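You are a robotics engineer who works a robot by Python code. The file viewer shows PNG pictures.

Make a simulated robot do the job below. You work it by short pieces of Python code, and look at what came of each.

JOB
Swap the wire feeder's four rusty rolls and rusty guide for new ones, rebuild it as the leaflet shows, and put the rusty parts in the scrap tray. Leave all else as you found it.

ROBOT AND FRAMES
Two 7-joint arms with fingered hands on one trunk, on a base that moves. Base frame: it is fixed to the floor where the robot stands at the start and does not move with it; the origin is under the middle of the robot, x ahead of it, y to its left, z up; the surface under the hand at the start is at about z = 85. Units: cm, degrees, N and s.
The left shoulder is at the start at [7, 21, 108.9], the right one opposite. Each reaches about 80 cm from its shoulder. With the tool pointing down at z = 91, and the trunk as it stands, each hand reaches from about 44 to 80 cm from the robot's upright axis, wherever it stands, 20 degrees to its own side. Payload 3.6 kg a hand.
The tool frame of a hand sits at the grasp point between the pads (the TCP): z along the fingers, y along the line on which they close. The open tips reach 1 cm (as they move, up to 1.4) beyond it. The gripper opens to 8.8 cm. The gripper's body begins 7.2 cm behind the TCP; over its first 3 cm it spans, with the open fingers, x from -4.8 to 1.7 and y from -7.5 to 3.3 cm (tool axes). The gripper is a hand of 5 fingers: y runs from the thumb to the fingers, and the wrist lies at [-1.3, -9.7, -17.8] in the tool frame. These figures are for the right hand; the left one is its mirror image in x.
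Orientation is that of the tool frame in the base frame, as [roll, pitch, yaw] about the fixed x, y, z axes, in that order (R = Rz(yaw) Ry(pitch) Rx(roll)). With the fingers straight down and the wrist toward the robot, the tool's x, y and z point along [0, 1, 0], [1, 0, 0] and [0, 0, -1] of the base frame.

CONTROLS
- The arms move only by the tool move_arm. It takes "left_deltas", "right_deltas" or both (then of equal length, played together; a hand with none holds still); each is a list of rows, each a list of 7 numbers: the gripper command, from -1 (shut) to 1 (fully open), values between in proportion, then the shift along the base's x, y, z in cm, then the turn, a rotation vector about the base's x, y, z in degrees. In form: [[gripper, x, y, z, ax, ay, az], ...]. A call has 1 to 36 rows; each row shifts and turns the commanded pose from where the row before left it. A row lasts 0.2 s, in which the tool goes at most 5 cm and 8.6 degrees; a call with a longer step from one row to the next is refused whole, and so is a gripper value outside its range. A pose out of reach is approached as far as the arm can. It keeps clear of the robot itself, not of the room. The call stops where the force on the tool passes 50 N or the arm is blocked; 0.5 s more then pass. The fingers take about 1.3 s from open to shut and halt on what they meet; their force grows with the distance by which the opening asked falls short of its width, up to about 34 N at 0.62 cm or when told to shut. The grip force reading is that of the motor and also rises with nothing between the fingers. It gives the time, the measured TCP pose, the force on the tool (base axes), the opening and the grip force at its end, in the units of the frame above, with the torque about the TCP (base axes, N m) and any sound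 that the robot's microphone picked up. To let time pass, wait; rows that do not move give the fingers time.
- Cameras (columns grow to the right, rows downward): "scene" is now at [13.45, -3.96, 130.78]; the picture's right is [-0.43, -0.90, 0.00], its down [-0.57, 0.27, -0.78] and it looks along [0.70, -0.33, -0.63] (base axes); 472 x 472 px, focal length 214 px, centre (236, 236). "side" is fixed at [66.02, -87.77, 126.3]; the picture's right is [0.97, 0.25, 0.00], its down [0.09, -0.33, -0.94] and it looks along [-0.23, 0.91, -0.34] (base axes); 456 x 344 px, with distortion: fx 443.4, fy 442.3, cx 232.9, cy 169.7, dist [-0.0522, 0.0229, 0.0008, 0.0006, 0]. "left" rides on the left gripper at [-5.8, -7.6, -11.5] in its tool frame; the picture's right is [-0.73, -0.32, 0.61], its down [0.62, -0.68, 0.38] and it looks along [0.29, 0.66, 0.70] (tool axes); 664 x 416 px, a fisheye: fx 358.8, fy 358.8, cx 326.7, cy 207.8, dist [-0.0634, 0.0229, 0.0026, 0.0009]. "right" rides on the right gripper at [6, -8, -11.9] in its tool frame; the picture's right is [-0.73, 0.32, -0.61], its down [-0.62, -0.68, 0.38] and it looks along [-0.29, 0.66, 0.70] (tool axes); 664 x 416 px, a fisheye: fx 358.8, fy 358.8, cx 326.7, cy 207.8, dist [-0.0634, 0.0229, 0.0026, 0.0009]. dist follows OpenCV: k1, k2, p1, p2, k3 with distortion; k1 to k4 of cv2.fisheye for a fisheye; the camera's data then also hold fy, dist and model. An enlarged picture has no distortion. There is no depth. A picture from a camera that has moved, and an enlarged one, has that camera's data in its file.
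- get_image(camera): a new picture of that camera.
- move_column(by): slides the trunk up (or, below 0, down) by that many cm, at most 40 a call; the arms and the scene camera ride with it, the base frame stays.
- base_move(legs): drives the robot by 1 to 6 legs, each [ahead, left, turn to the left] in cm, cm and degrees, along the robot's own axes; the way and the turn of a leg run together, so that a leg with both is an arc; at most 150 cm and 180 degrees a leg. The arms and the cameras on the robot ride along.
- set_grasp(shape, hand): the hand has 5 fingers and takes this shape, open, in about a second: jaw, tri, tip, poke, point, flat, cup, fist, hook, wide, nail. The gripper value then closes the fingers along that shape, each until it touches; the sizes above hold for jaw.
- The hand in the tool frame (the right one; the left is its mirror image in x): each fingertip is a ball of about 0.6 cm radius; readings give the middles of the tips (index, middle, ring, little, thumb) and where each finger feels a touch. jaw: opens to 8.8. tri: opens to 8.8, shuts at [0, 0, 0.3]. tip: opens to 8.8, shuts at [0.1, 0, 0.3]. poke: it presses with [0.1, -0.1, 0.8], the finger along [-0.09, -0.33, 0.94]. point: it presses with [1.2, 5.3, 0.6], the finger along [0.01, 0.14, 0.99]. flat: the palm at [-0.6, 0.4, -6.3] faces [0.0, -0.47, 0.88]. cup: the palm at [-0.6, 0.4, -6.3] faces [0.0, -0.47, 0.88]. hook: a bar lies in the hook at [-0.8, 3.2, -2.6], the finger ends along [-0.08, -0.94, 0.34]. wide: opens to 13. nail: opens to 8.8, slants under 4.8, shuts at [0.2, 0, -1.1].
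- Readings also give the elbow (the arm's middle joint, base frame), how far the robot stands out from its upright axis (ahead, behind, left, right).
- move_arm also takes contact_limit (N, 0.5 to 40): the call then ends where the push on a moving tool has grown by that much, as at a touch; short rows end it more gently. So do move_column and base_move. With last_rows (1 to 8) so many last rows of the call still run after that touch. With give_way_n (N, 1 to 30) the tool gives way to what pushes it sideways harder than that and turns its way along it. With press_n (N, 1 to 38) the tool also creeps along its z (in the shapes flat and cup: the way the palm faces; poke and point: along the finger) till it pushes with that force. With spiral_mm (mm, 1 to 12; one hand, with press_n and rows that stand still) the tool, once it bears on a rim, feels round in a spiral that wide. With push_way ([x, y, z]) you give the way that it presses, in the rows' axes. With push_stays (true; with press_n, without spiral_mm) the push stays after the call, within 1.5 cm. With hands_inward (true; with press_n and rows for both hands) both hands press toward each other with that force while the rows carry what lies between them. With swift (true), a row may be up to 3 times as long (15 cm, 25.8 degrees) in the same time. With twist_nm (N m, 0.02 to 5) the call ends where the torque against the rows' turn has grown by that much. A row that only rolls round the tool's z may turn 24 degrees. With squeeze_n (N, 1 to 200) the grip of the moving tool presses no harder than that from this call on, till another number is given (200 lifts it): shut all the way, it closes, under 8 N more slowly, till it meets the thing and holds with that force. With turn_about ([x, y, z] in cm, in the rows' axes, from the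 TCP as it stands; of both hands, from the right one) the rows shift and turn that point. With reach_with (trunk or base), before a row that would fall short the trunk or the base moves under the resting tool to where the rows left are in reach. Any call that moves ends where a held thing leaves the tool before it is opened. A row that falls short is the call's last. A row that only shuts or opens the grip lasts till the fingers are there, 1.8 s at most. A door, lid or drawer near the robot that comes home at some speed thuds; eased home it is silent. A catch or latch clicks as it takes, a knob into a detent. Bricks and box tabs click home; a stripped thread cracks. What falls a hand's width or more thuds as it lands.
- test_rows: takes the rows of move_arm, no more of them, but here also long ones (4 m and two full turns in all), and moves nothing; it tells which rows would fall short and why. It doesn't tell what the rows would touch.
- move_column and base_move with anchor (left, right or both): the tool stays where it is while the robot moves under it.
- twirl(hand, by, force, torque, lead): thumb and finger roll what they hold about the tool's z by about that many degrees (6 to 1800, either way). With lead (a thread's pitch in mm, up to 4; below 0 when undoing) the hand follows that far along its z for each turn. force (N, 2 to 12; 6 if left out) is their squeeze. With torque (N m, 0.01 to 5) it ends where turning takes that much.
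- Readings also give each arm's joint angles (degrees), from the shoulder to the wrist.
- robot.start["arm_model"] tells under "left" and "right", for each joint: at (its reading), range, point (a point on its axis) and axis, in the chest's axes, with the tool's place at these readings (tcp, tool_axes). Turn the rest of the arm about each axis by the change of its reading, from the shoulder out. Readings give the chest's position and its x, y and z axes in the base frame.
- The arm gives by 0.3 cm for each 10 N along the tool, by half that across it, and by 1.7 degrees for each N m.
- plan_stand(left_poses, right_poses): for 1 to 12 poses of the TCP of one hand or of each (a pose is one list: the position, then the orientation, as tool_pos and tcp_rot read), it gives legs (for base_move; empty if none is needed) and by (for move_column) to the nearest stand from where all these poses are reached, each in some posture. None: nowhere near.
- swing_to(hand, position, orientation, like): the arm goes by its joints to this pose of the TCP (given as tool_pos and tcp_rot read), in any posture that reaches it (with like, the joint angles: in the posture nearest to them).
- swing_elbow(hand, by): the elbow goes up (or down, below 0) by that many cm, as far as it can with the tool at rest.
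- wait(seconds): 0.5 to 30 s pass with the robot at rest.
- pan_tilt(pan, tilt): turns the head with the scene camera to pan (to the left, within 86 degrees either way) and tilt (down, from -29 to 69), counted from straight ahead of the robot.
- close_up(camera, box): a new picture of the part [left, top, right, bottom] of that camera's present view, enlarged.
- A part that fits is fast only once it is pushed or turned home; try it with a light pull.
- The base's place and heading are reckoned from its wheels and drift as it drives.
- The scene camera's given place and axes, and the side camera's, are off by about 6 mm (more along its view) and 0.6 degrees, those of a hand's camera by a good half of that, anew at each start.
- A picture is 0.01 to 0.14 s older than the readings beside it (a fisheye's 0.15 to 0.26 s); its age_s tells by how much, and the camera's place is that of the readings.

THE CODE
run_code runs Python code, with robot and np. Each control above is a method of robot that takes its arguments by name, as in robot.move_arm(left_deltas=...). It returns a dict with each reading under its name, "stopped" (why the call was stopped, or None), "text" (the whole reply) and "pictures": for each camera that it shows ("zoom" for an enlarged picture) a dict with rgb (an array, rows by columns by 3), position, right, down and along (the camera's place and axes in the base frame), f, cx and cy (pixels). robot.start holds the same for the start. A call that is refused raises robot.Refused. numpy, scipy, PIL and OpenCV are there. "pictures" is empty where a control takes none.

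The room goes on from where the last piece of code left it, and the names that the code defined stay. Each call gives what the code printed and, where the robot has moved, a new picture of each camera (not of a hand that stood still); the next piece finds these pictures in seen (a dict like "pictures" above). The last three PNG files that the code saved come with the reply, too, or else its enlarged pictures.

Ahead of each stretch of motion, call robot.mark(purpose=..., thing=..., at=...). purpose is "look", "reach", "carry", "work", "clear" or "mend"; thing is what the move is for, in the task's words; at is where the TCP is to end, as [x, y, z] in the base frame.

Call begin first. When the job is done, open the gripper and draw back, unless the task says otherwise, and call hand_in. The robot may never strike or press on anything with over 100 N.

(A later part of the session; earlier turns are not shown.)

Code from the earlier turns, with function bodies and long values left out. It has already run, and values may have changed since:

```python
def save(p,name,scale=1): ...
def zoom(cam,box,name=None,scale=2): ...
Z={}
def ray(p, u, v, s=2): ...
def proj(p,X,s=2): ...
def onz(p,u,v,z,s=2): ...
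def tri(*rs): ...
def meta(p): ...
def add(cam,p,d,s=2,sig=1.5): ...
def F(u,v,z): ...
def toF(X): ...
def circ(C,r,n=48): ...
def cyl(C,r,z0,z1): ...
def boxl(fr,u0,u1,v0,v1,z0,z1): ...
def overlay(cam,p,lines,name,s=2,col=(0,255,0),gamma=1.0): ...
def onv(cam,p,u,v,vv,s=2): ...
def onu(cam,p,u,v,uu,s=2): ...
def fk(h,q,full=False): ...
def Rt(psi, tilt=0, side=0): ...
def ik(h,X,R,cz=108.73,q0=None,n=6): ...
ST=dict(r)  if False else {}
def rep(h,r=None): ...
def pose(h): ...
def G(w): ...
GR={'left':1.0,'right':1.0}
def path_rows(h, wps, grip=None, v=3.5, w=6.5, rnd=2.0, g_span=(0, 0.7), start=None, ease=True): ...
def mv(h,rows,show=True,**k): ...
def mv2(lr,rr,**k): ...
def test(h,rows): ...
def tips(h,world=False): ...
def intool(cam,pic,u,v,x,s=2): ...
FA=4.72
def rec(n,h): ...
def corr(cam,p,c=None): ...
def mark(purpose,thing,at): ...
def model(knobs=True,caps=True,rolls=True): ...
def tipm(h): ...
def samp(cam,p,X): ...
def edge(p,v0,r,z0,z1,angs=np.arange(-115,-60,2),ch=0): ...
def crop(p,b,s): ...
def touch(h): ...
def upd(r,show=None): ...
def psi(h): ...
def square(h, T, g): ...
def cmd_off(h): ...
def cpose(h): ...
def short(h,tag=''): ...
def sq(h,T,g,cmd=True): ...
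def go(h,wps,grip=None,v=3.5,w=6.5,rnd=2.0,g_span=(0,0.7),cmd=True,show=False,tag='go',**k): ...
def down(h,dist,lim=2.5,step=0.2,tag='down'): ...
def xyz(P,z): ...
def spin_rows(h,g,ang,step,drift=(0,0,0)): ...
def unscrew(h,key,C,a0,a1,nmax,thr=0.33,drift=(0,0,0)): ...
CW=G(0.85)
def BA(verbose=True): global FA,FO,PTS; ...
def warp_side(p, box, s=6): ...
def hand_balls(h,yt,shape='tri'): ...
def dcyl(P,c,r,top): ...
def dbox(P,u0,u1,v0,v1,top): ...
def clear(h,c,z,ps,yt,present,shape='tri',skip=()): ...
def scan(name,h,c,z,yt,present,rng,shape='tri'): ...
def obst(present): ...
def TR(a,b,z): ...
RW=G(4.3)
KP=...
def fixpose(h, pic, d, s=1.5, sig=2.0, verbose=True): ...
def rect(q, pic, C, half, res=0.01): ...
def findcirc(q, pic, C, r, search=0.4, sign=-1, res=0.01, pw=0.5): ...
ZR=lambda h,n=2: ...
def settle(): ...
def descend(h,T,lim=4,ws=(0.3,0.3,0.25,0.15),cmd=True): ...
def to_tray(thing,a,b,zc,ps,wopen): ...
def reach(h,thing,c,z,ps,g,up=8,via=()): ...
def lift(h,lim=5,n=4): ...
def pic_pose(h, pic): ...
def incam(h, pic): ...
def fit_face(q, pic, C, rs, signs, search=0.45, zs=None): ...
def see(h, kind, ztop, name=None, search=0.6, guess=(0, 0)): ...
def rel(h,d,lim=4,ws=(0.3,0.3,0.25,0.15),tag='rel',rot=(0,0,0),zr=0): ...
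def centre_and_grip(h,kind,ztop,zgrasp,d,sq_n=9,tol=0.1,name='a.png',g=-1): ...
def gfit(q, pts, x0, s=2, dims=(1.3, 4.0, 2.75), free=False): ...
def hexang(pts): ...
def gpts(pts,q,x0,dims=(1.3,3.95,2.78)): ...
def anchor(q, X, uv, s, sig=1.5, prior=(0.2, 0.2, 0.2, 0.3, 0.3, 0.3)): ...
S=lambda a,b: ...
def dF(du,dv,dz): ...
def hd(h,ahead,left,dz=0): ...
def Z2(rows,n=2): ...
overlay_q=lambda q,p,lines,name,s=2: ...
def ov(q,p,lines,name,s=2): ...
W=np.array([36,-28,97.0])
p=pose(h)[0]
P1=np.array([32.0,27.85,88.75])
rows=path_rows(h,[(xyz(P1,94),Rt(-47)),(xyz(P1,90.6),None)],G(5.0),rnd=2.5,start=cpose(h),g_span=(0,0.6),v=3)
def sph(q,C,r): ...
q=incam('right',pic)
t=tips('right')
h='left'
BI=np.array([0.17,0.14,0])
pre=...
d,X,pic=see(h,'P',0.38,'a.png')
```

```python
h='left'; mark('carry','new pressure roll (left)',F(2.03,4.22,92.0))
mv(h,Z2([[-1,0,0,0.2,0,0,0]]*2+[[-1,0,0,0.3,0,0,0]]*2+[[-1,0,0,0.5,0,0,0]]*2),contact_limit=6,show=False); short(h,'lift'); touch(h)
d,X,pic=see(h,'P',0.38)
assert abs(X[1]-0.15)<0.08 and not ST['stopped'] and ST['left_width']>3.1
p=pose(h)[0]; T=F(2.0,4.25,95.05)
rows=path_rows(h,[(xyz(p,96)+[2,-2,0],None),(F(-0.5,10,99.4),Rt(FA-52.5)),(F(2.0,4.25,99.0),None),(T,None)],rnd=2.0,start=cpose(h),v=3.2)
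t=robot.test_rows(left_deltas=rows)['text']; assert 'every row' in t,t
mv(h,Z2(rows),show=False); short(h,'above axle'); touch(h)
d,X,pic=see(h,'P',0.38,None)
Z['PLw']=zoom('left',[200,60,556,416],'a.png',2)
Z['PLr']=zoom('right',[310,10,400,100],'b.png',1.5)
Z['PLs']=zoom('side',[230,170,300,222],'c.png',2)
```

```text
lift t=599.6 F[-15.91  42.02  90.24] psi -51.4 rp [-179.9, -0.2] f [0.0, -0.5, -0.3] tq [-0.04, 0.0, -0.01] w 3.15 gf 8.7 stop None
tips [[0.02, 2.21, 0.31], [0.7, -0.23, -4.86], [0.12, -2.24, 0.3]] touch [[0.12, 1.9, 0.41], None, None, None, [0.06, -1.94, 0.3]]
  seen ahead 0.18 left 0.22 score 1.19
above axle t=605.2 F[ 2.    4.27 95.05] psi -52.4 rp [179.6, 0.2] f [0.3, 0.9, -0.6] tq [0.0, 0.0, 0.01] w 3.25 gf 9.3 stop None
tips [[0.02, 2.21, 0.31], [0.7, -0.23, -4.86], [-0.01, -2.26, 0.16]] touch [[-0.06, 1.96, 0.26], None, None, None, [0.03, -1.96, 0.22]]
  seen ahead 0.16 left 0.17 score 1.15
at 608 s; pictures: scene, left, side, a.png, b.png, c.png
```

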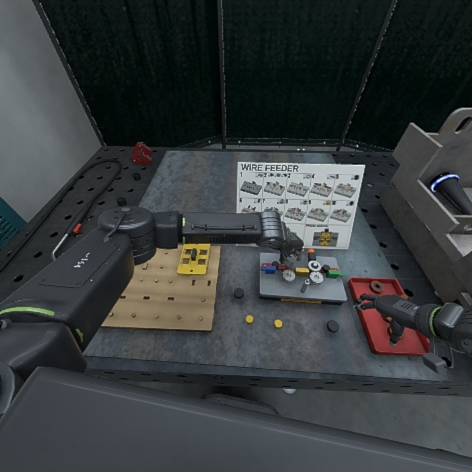

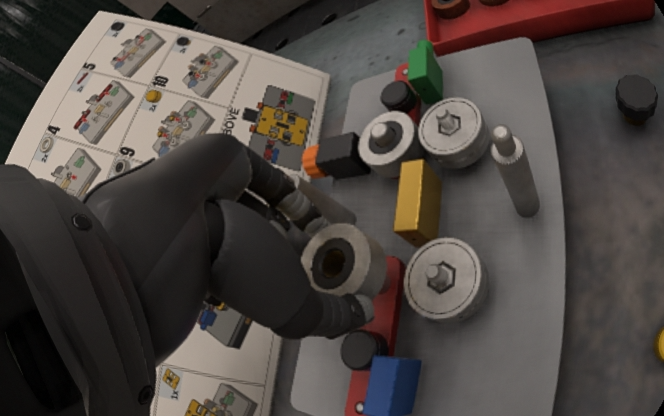

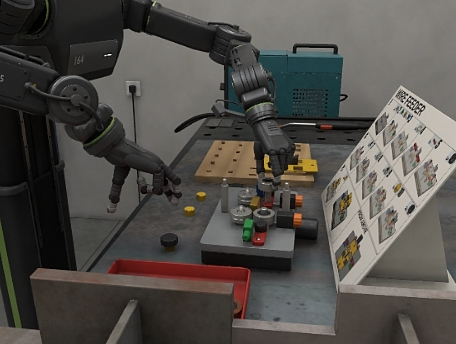

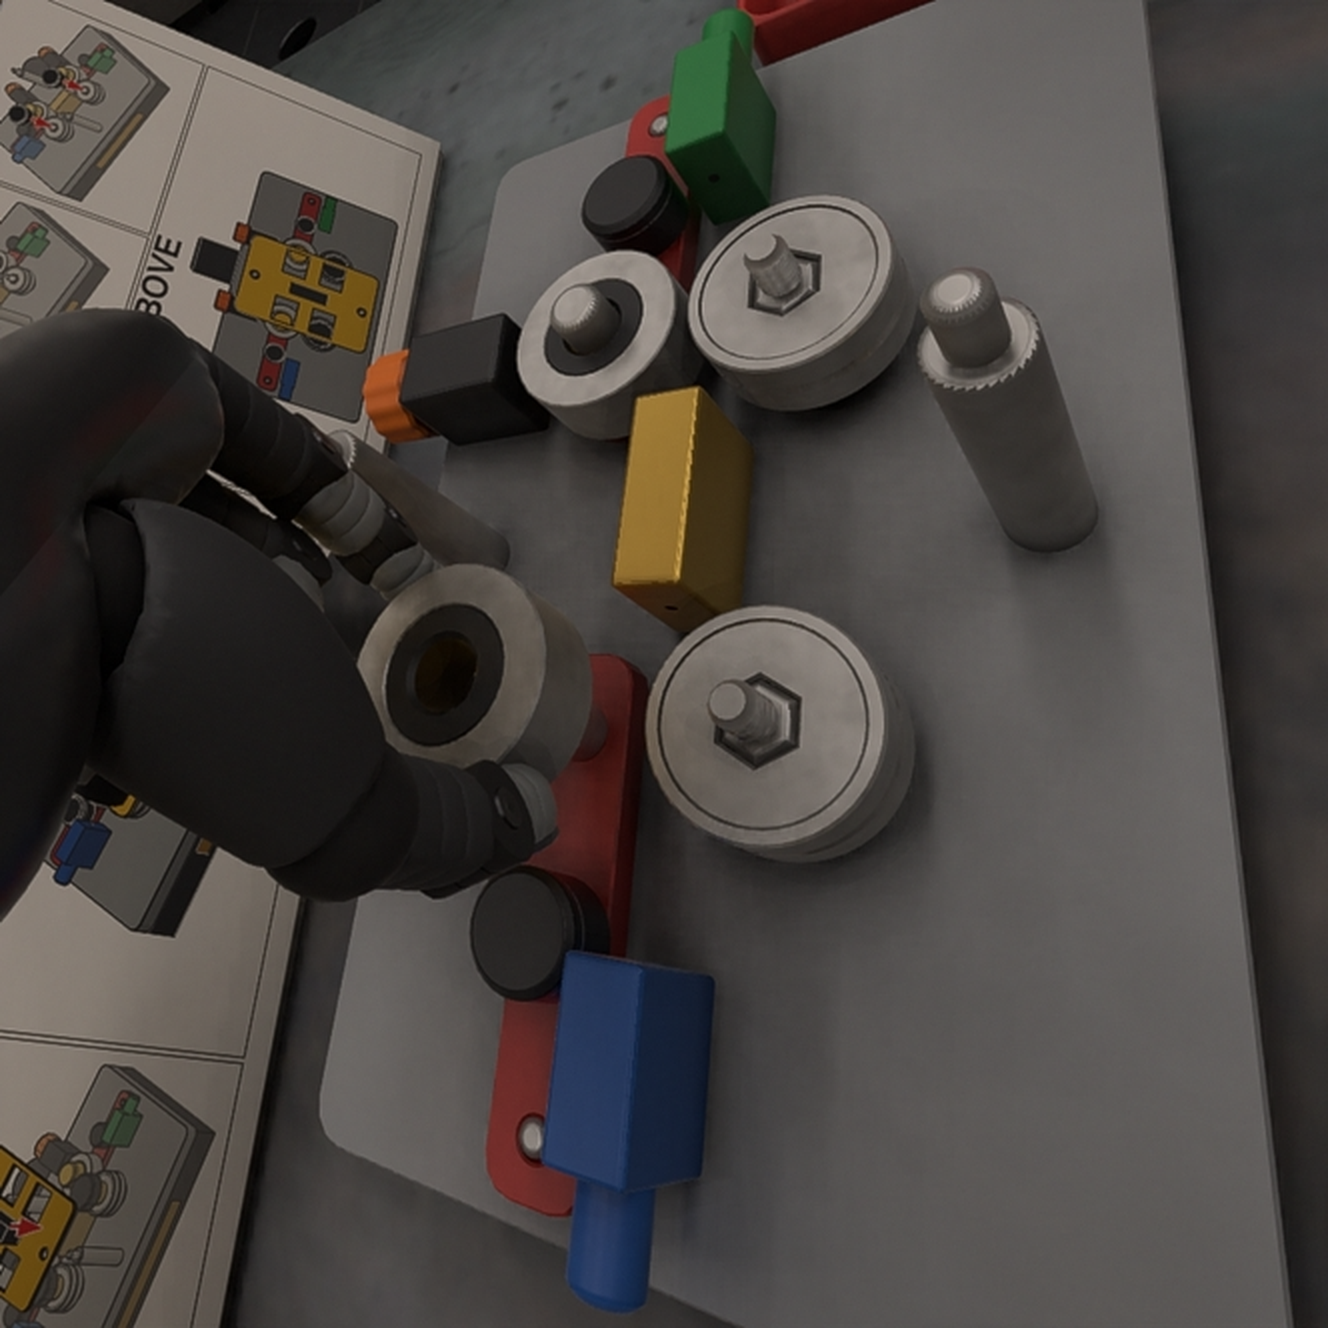

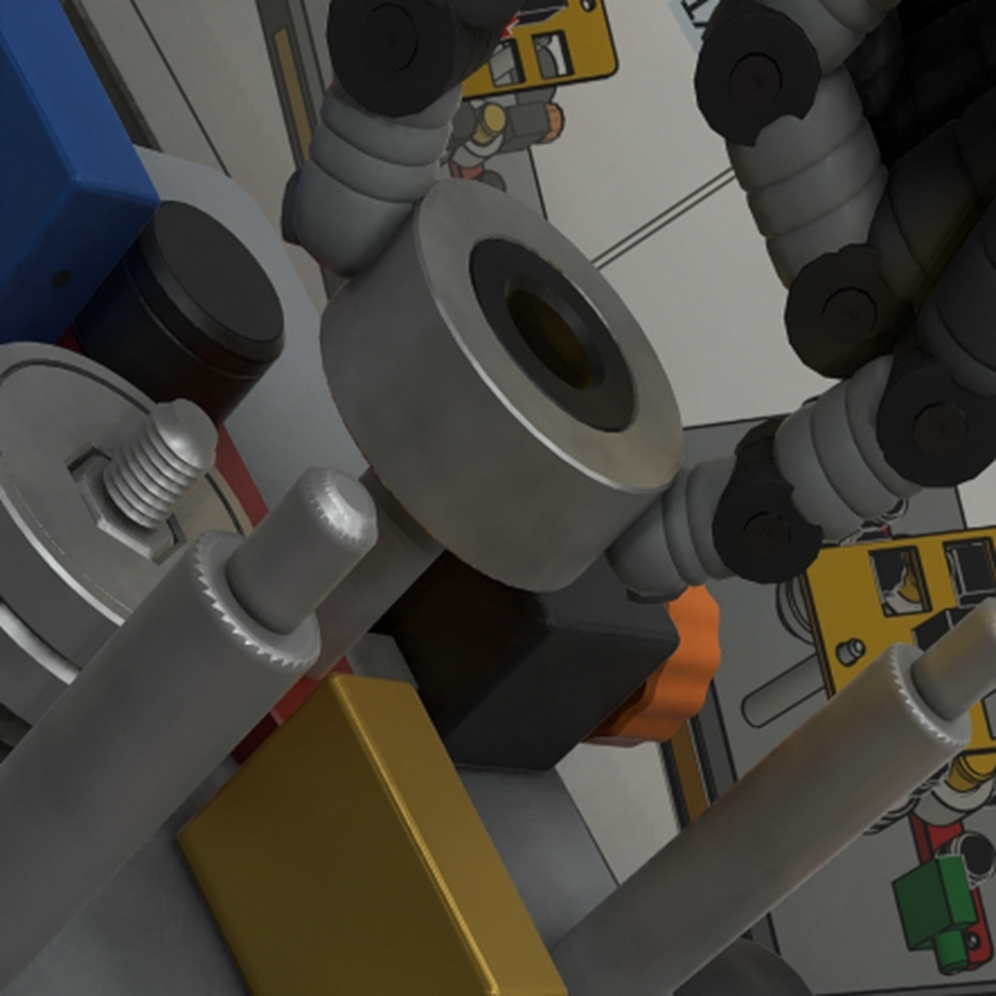

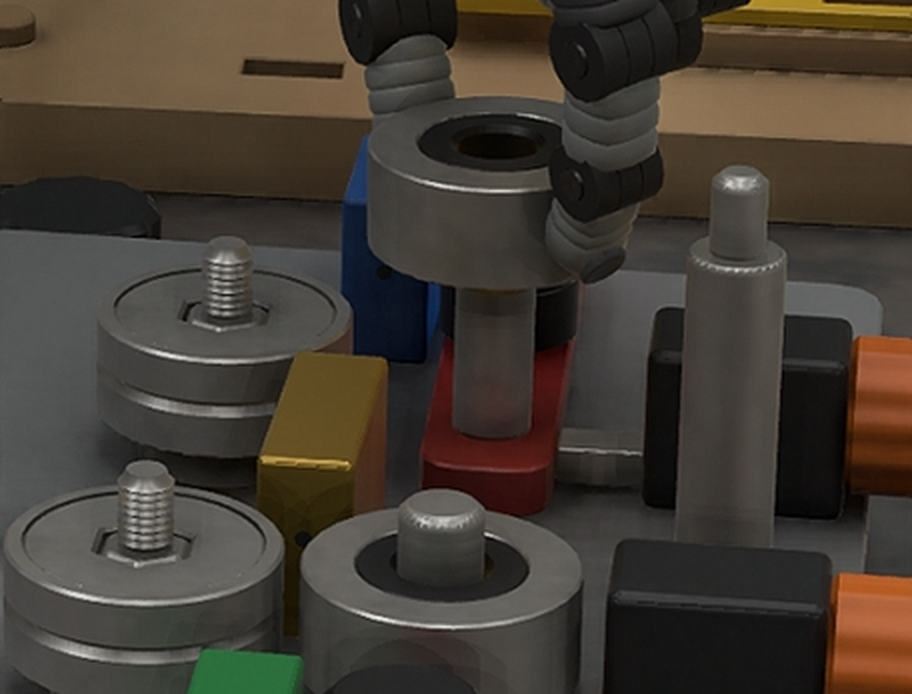

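```python
ql=anchor(corr('left',Z['PLw']),[KP['fpin'],KP['studL'],KP['studR'],KP['lap'],KP['rap']],[(951,291),(728,701),(761,247),(533,1137),(659,124)],2)
qr=anchor(corr('right',Z['PLr']),[KP['fpin'],KP['studL'],F(-0.62,1.97,92.8),F(-0.62,1.97,90.03)],[(350,502),(195,424),(334,674),(178,834)],1.5)
qs=anchor(corr('side',Z['PLs']),[KP['studR'],KP['studL'],KP['rpin']],[(146,467),(228,243),(740,171)],2)
X,e=tri(ray(ql,445,674,2),ray(qr,553,334,1.5),ray(qs,497,144,2)); print('roll top',toF(X),e)
q2=anchor(corr('right',Z['PR3r']),[KP['fpin'],KP['studL'],KP['studR'],KP['rpin']],[(425,213),(314,157),(581,669),(897,297)],1.5)
q3=anchor(corr('right',Z['PRw']),[KP['fpin'],KP['studL'],KP['studR'],KP['rap'],KP['lap']],[(305,319),(508,259),(550,750),(760,1210),(612,119)],2)
q4=anchor(corr('side',Z['DL3s']),[KP['fpin'],KP['studR'],KP['studL']],[(125,120),(341,466),(422,243)],2)
A,e=tri(ray(q2,483,200,1.5),ray(q3,705,315,2),ray(q4,692,271,2)); print('axle',toF(A),e)
ov(ql,Z['PLw'],cyl(A,0.6,90.85,93.2)+cyl(X,1.95,X[2]-1.6,X[2]),'a.png')
ov(qs,Z['PLs'],cyl(A,0.6,90.85,93.2)+cyl(X,1.95,X[2]-1.6,X[2]),'b.png')
```

```text
anchor [-0.06  0.1   0.16  0.13 -0.2  -0.06] res [ 0.7 -0.1 -0.4 -0.3 -0.6  0.5 -0.2  0.1  0.2 -0.2]
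  anchor [-0.24  0.02  0.2  -0.06  0.08 -0.28] res [-0.9 -0.2  2.7  0.6  0.8 -4.  -2.7  3.8]
  anchor [ 0.09 -0.16 -0.08  0.03  0.25 -0.05] res [-0.   1.  -0.8 -1.7  0.8  0.7]
roll top [ 2.04  4.34 95.35] [0.01 0.05 0.05]
  anchor [-0.19  0.03 -0.05 -0.13 -0.12 -0.1 ] res [-1.  -0.9  1.2  0.6  0.1  1.  -0.2 -0.6]
  anchor [ 0.08 -0.24 -0.03  0.12  0.03 -0.11] res [-0.   0.1  0.5 -1.2 -0.1  1.3 -0.2 -0.6 -0.   0.5]
  anchor [-0.03 -0.14 -0.13  0.13 -0.13  0.03] res [-0.2  0.7 -0.5  1.3  0.7 -2. ]
axle [ 2.05  4.2  93.33] [0.02 0.04 0.02]
at 608 s; pictures: a.png, b.png
```

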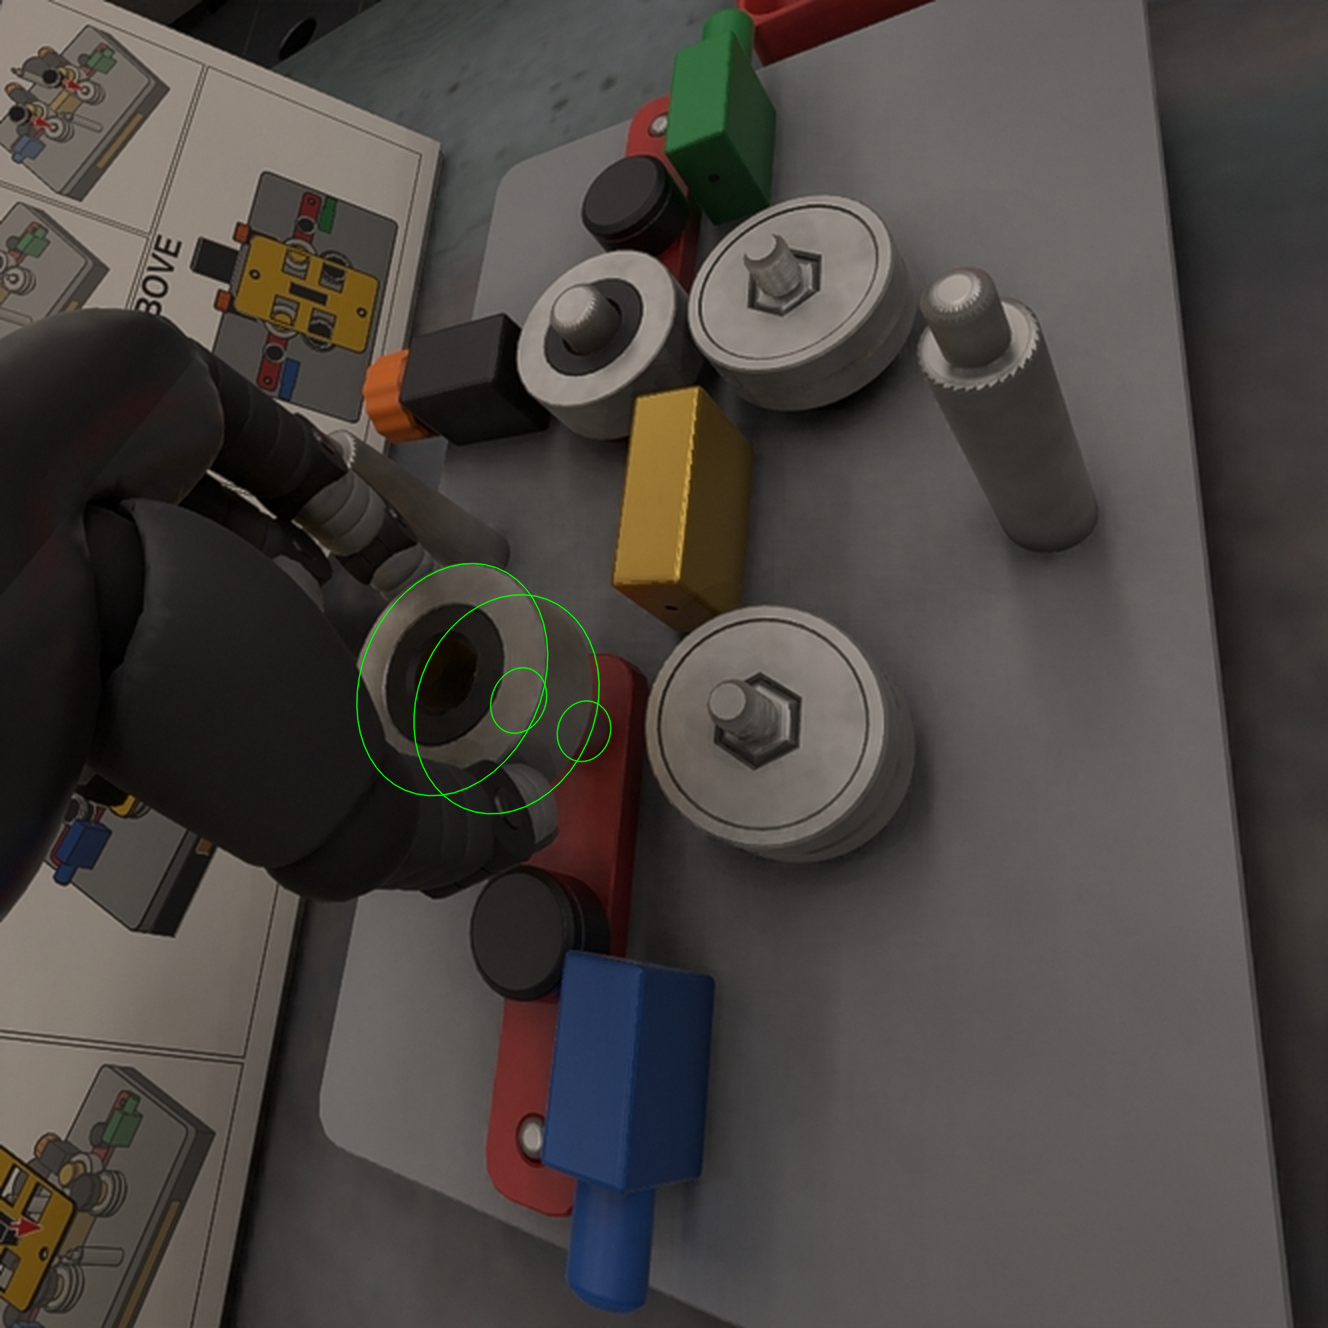

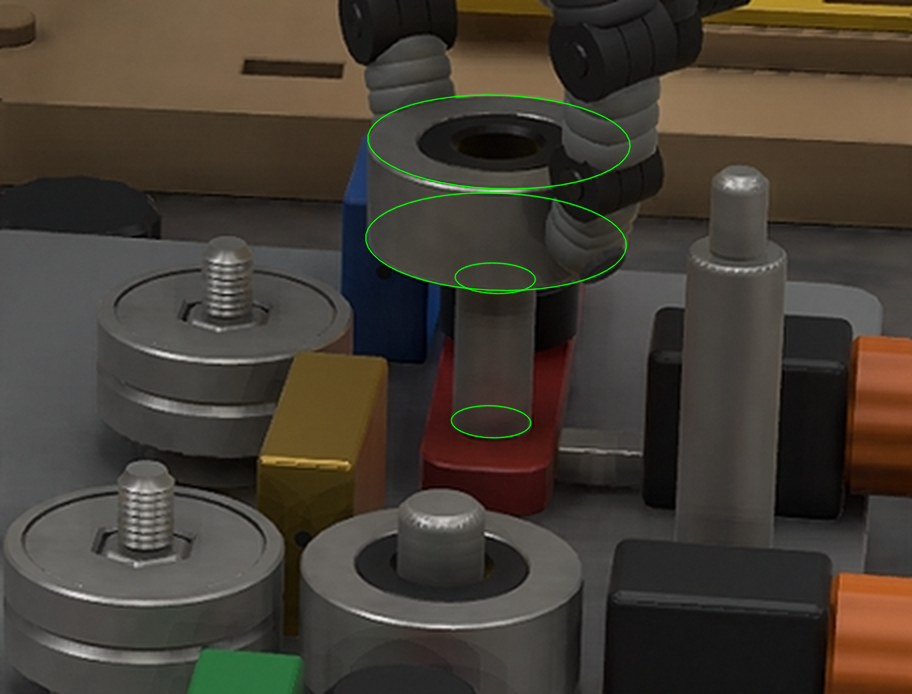

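```python
h='left'; g=GR[h]; d=dF(0.01,-0.13,0)
rows=[[g,d[0],d[1],-0.2,0,0,0]]+[[g,0,0,-0.2,0,0,0]]*15
mv(h,[[float(x) for x in r] for r in rows],contact_limit=4,show=False); short(h,'insert'); touch(h)
settle(); print(ST['left_mean force'])
Z['PL2']=zoom('left',[225,140,475,390],'a.png',1.5); Z['PL2s']=zoom('side',[230,175,300,227],'c.png',2)
Z['caps_r']=zoom('right',[110,0,230,120],'b.png',1.5)
```

```text
insert t=613.2 F[ 2.15  4.13 91.99] psi -52.4 rp [179.7, 0.2] f [-0.2, -0.4, -0.4] tq [-0.02, 0.0, 0.02] w 3.26 gf 9.1 stop None
tips [[0.02, 2.21, 0.31], [0.7, -0.23, -4.86], [-0.04, -2.4, 0.2]] touch [[-0.06, 1.73, 0.26], None, None, None, [-0.04, -2.04, 0.22]]
[-0.15, 0.45, -0.68]
at 616 s; pictures: scene, left, side, a.png, c.png, b.png
```

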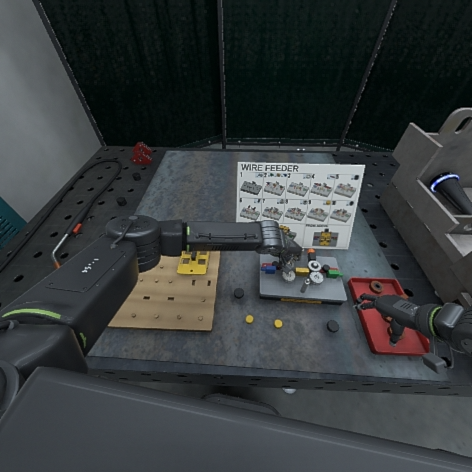

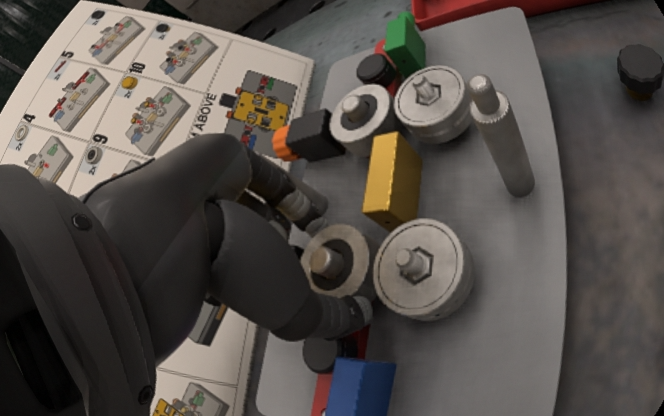

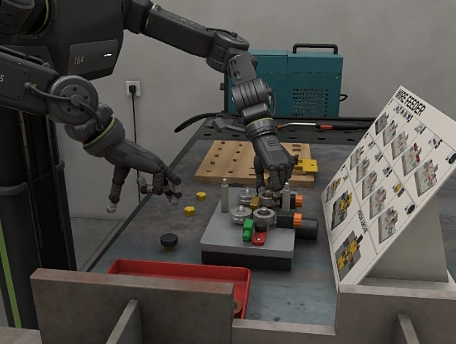

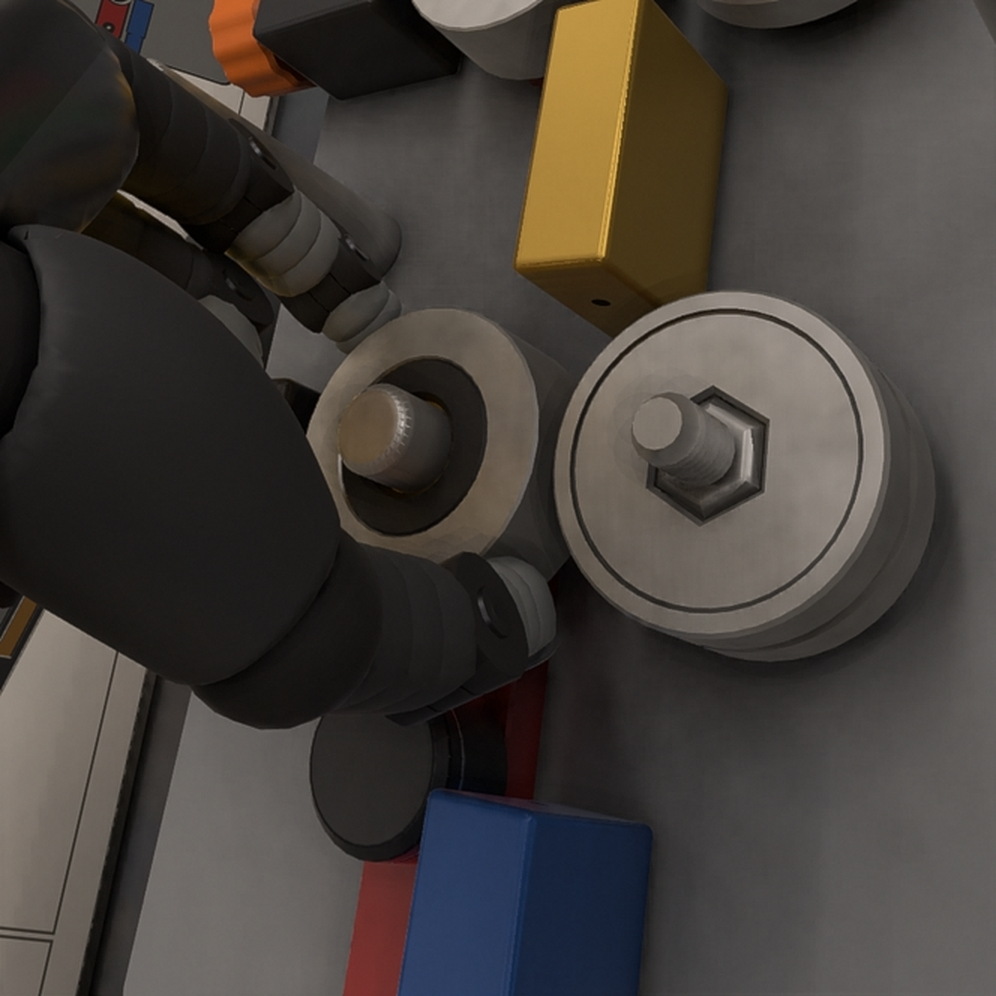

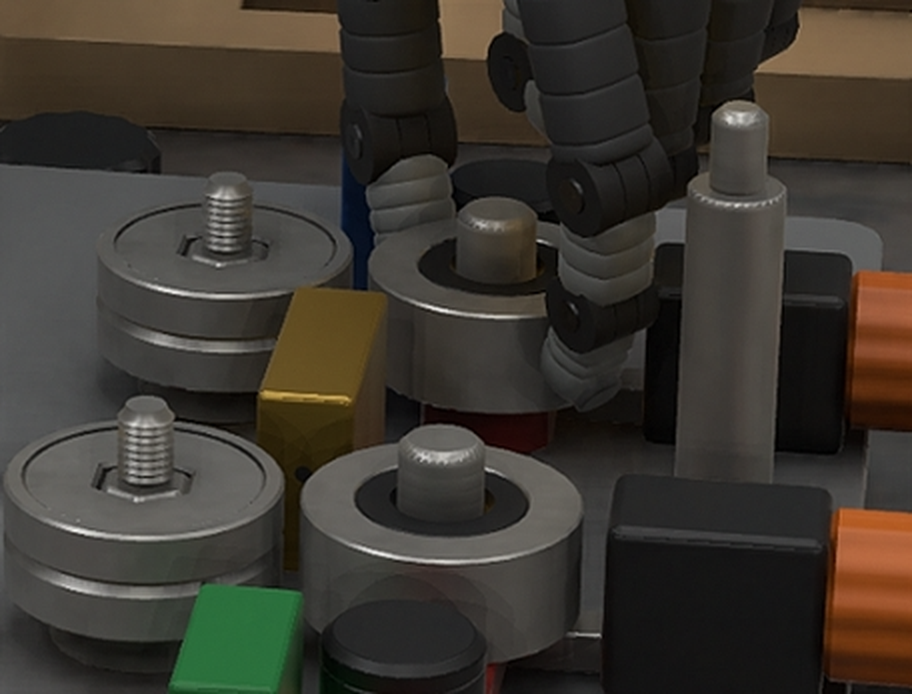

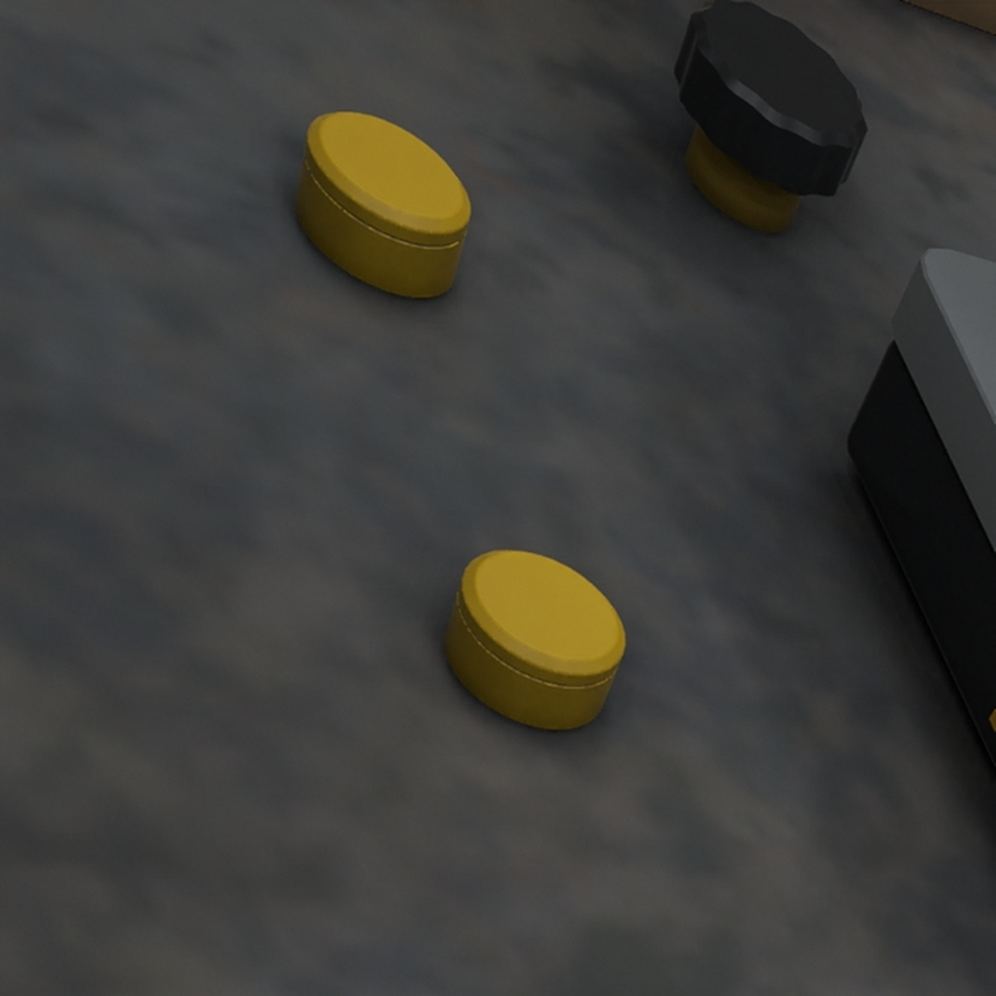

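```python
h='left'
down(h,0.6,lim=3,step=0.12); assert ST['stopped']
rec('PLnew',h); p=pose(h)[0]
qr=corr('right',Z['caps_r']); sc=zoom('scene',[225,280,305,340]); qc=corr('scene',sc); save(sc,'b.png',2)
CL=onz(qr,390,171,86.8,1.5); CR=onz(qr,545,612,86.8,1.5); print(CL,CR,onz(qr,778,72,88.0,1.5))
mark('clear','new pressure roll (left)',xyz(p,99))
mv(h,[[RW,0,0,0,0,0,0]],show=False); short(h,'open'); touch(h)
rel(h,[0,0,2.2],lim=4,ws=(0.2,0.35,0.45),tag='up'); assert not ST['stopped']
p=pose(h)[0]
mark('reach','left yellow cap',xyz(CL,86.6))
rows=path_rows(h,[(xyz(p,99.3),None),(F(-5,9,99.5),None),(xyz(CL,94),Rt(FA-60))],rnd=2.0,start=cpose(h))
t=robot.test_rows(left_deltas=rows)['text']; assert 'every row' in t,t
mv(h,rows,show=False); short(h,'over cap')
upd(robot.set_grasp(shape='tri',hand='left')); GR['left']=1
Z['capLz']=zoom('left',[320,220,460,360],'a.png',1.5)
Z['PL3s']=zoom('side',[220,175,300,235],'c.png',2)
```

```text
down t=618.7 F[ 2.13  4.12 91.98] psi -52.4 rp [179.7, 0.2] f [1.0, 1.0, 0.7] tq [0.01, 0.02, -0.01] w 3.21 gf 8.9 stop stopped in row 3 (left hand): the force on the tool changed by as much as was asked; the commanded pose now lies on the row's line, as far along as the tool got
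[35.82  1.05 86.8 ] [35.98 -7.19 86.8 ] [42.78  5.26 88.  ]
open t=620.7 F[ 2.13  4.11 91.96] psi -52.4 rp [179.7, 0.2] f [-0.4, 0.0, 0.2] tq [0.01, 0.04, 0.01] w 4.31 gf 0.0 stop None
tips [[-0.05, 2.63, 0.27], [0.68, -0.27, -3.94], [0.01, -2.83, 0.28]] touch None
up t=622.2 F[ 2.17  4.21 94.17] psi -52.4 rp [179.7, 0.2] f [0.5, 0.0, -0.6] tq [-0.01, -0.01, 0.0] w 4.28 gf 0.1 stop None
over cap t=625.4 F[-14.46  15.18  94.12] psi -60.1 rp [-179.7, 0.1] f [0.1, -0.6, 0.6] tq [0.02, -0.01, 0.0] w 4.28 gf 0.2 stop None
at 628 s; pictures: scene, left, side, b.png, a.png, c.png
```

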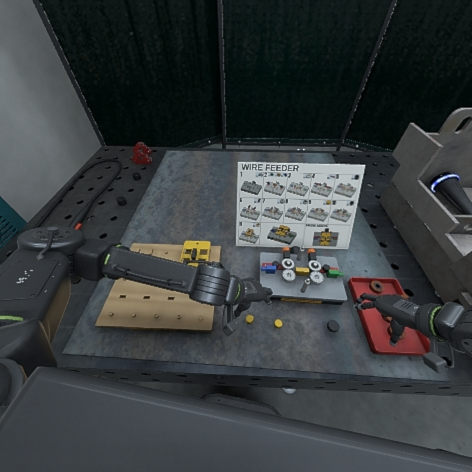

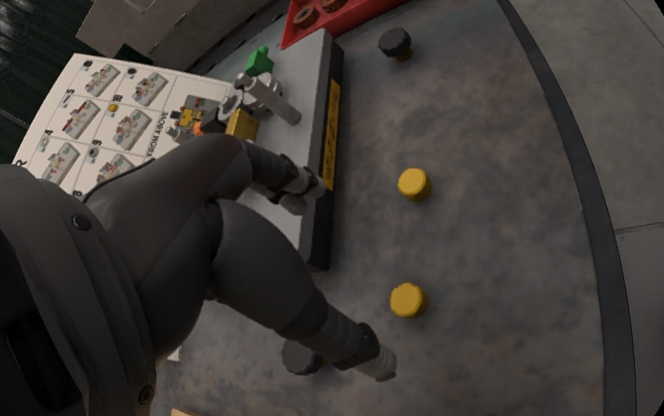

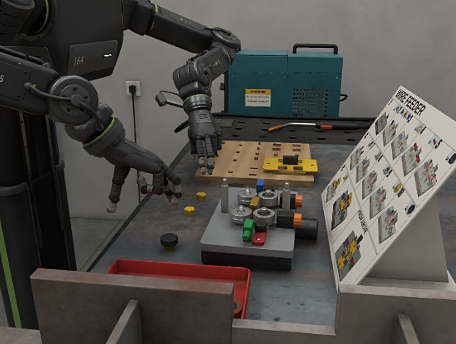

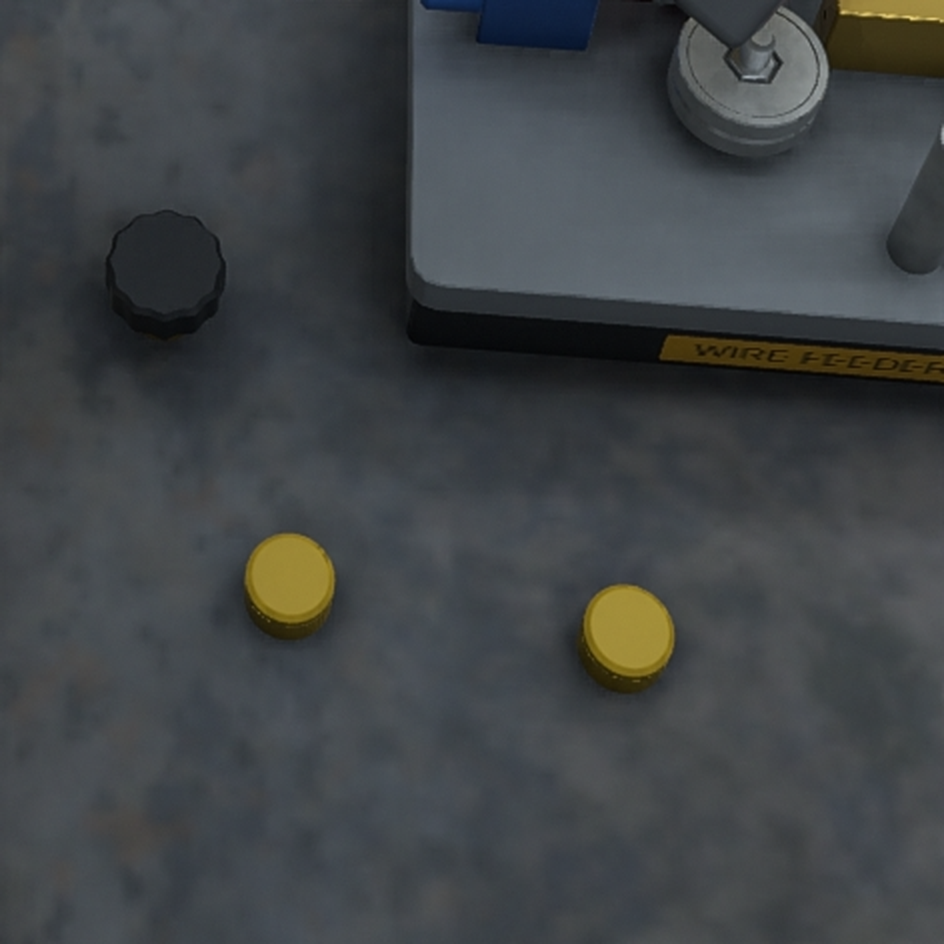

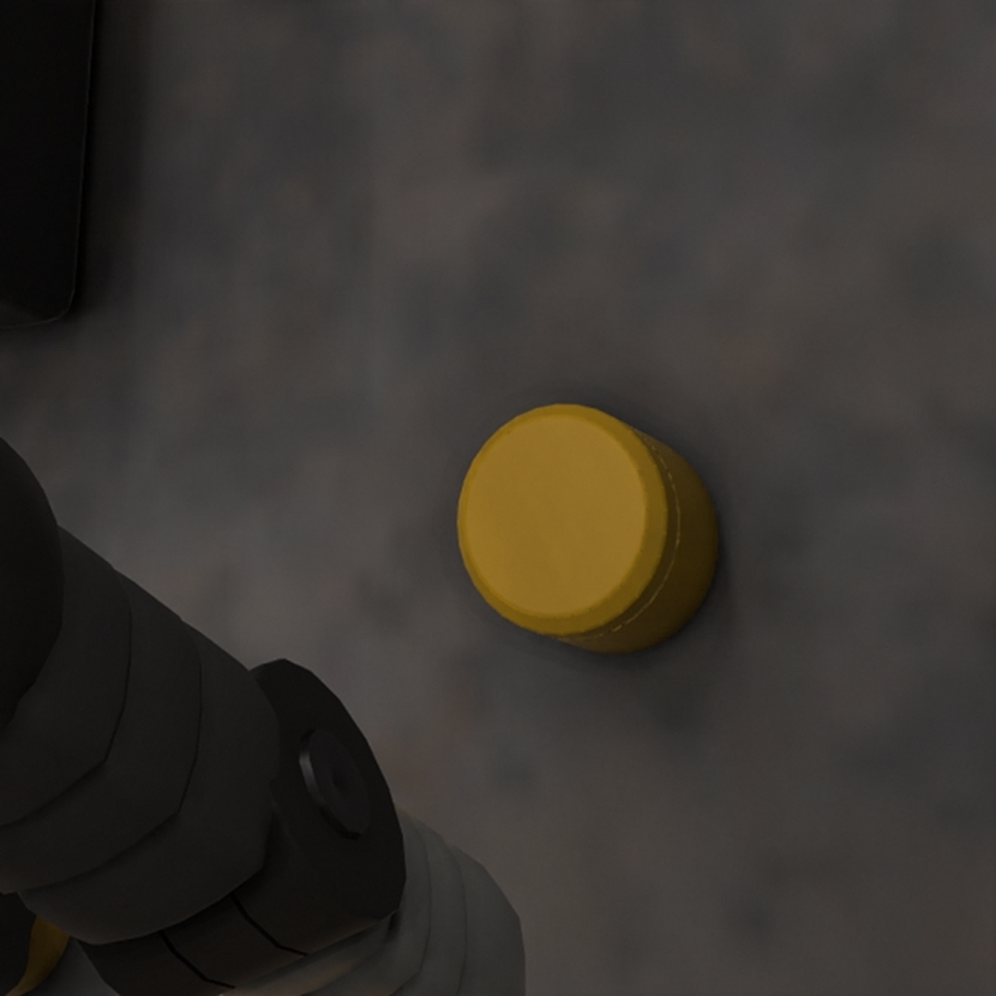

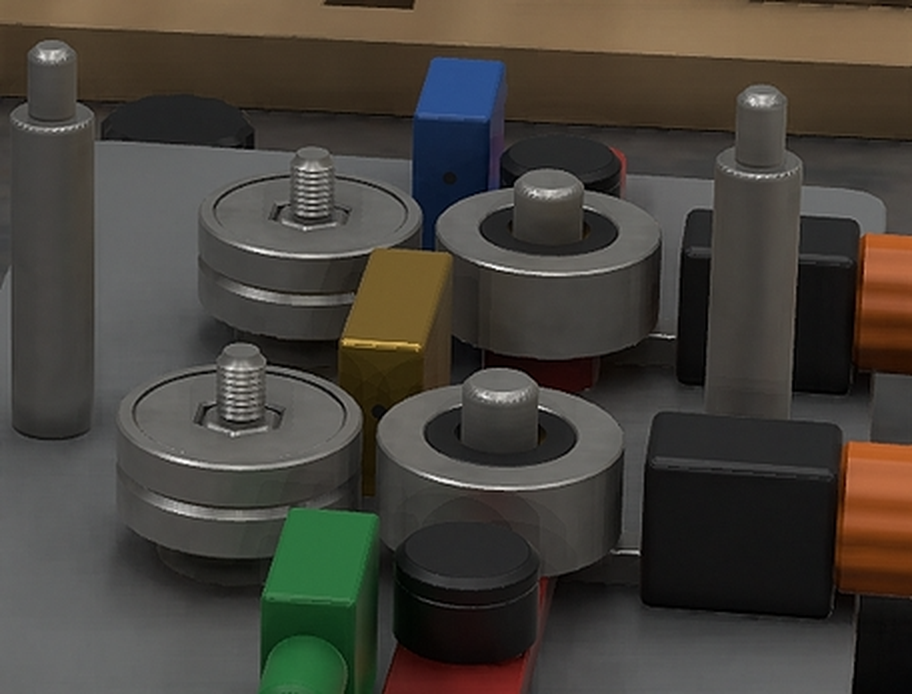

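```python
ql=corr('left',Z['capLz'])
X,e=tri(ray(ql,555,516,1.5),ray(qr,390,171,1.5),ray(qc,290,576,2)); print(X,e)
X2,e=tri(ray(qr,545,612,1.5),ray(qc,629,628,2)); print(X2,e); CR=X2
X3,e=tri(ray(qr,778,72,1.5),ray(qc,166,262,2)); print(X3,e); KL=X3
h='left'; Xr=onz(incam(h,Z['capLz']),555,516,X[2]-pose(h)[0][2],1.5); print(Xr,pose(h)[0]+hd(h,Xr[0],Xr[1]))
CL=X; T=xyz(CL,CL[2]-0.25)+hd(h,0.1,-0.1)
go(h,[(T+[0,0,1.6],None)],G(3.2),v=2,g_span=(0,0.7))
descend(h,T); assert not ST['stopped']
settle(); touch(h)
pic=zoom(h,[270,190,430,350]); q=incam(h,pic); save(pic,'a.png',1.5)
print(findcirc(q,pic,[0,0,CL[2]-pose(h)[0][2]],0.93,0.5,-1))
```

```text
[35.94  1.23 86.69] [0.04 0.06 0.03]
[36.08 -7.07 86.69] [0.05 0.05]
[42.99  5.5  87.88] [0.09 0.09]
[ 0.04  0.39 -7.45] [36.04  1.23 94.14]
go t=631.6 F[-14.27  15.18  87.99] psi -60.1 rp [-179.7, 0.2] f [0.3, -0.8, -0.2] tq [0.0, 0.01, 0.0] w 3.03 gf 0.1 stop None
descend t=633.4 F[-14.28  15.27  86.46] psi -60.1 rp [-179.8, 0.1] f [-0.2, -0.3, 3.2] tq [-0.02, 0.04, 0.02] w 3.19 gf 0.0 stop None
tips [[-0.66, 2.26, 0.38], [0.71, 2.12, 0.26], [0.03, -2.33, 0.16]] touch [[-1.01, 2.32, 0.97], None, None, None, [-0.26, -2.6, 1.04]]
(array([0.26, 0.14, 0.24]), 0.36596620082855225)
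at 635 s; pictures: scene, left, side, a.png
```

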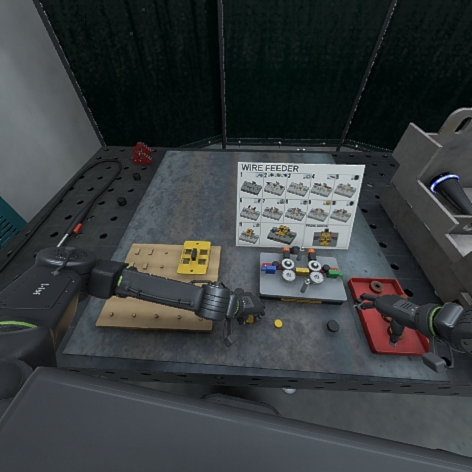

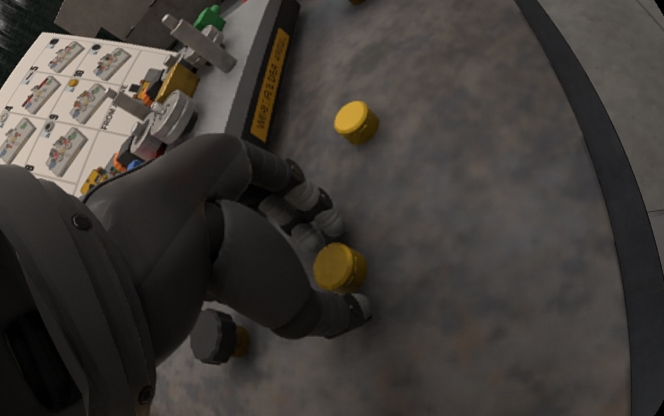

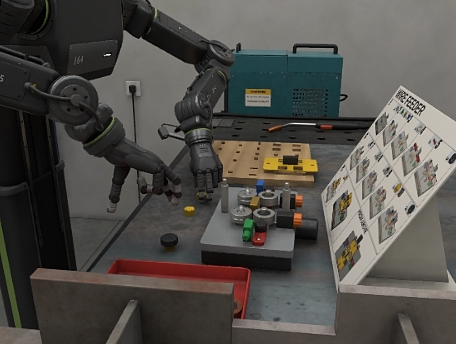

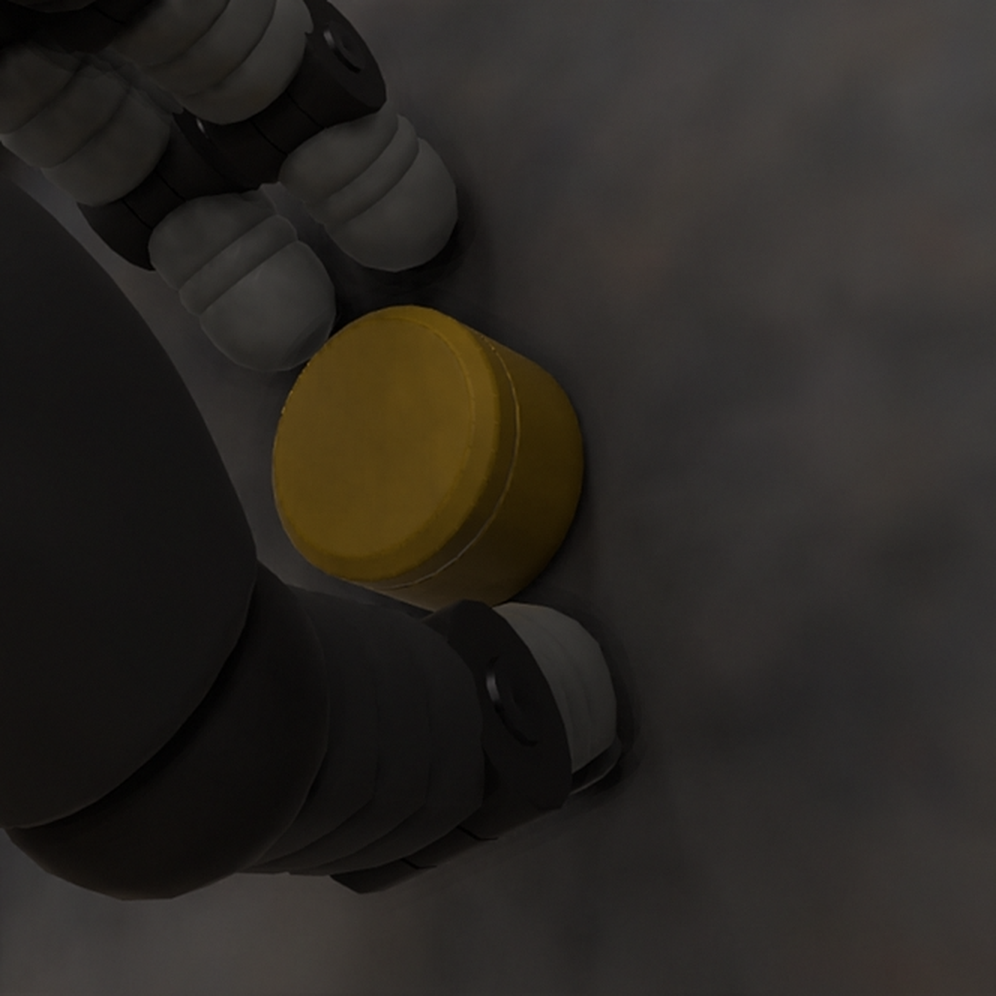

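```python
h='left'; d=hd(h,0.22,0,0.24)
mv(h,[[GR[h],*map(float,d),0,0,0],[CW,0,0,0,0,0,0],[CW,0,0,0,0,0,0]],squeeze_n=20,show=False); short(h,'grip'); touch(h)
assert sum(t is not None for t in ST['left_touch'])==3
mark('carry','left yellow cap',F(2.05,4.2,93.7))
mv(h,Z2([[CW,0,0,0.3,0,0,0]]*2+[[CW,0,0,0.6,0,0,0]]*2),contact_limit=6,show=False); short(h,'lift'); touch(h)
pic=zoom(h,[270,190,430,350]); q=incam(h,pic); save(pic,'a.png',1.5); Z['cL0']=pic
print(findcirc(q,pic,[0,0,0.05],0.93,0.5,-1))
Z['cL0r']=zoom('right',[120,0,190,70],'b.png',1.5); zoom('side',[180,165,230,205],'c.png',2)
```

```text
grip t=638.3 F[-14.13  15.    86.5 ] psi -60.1 rp [-179.7, 0.1] f [0.0, 0.1, -0.5] tq [-0.02, -0.03, 0.0] w 1.68 gf 20.5 stop None
tips [[-0.73, 1.32, 0.34], [0.91, 1.35, 0.28], [-0.01, -1.33, 0.23]] touch [[-0.59, 1.05, 0.29], [0.71, 1.07, 0.32], None, None, [0.03, -0.94, 0.21]]
lift t=639.9 F[-14.13  15.01  88.51] psi -60.1 rp [-179.7, 0.1] f [0.2, -0.3, 0.2] tq [-0.03, 0.02, -0.01] w 1.67 gf 19.6 stop None
tips [[-0.73, 1.32, 0.34], [0.7, 1.4, 0.19], [-0.01, -1.33, 0.23]] touch [[-0.47, 1.08, 0.3], [0.55, 1.07, 0.31], None, None, [0.06, -0.9, 0.17]]
(array([0.5 , 0.2 , 0.05]), 0.19123540818691254)
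at 642 s; pictures: scene, left, side, a.png, b.png, c.png
```

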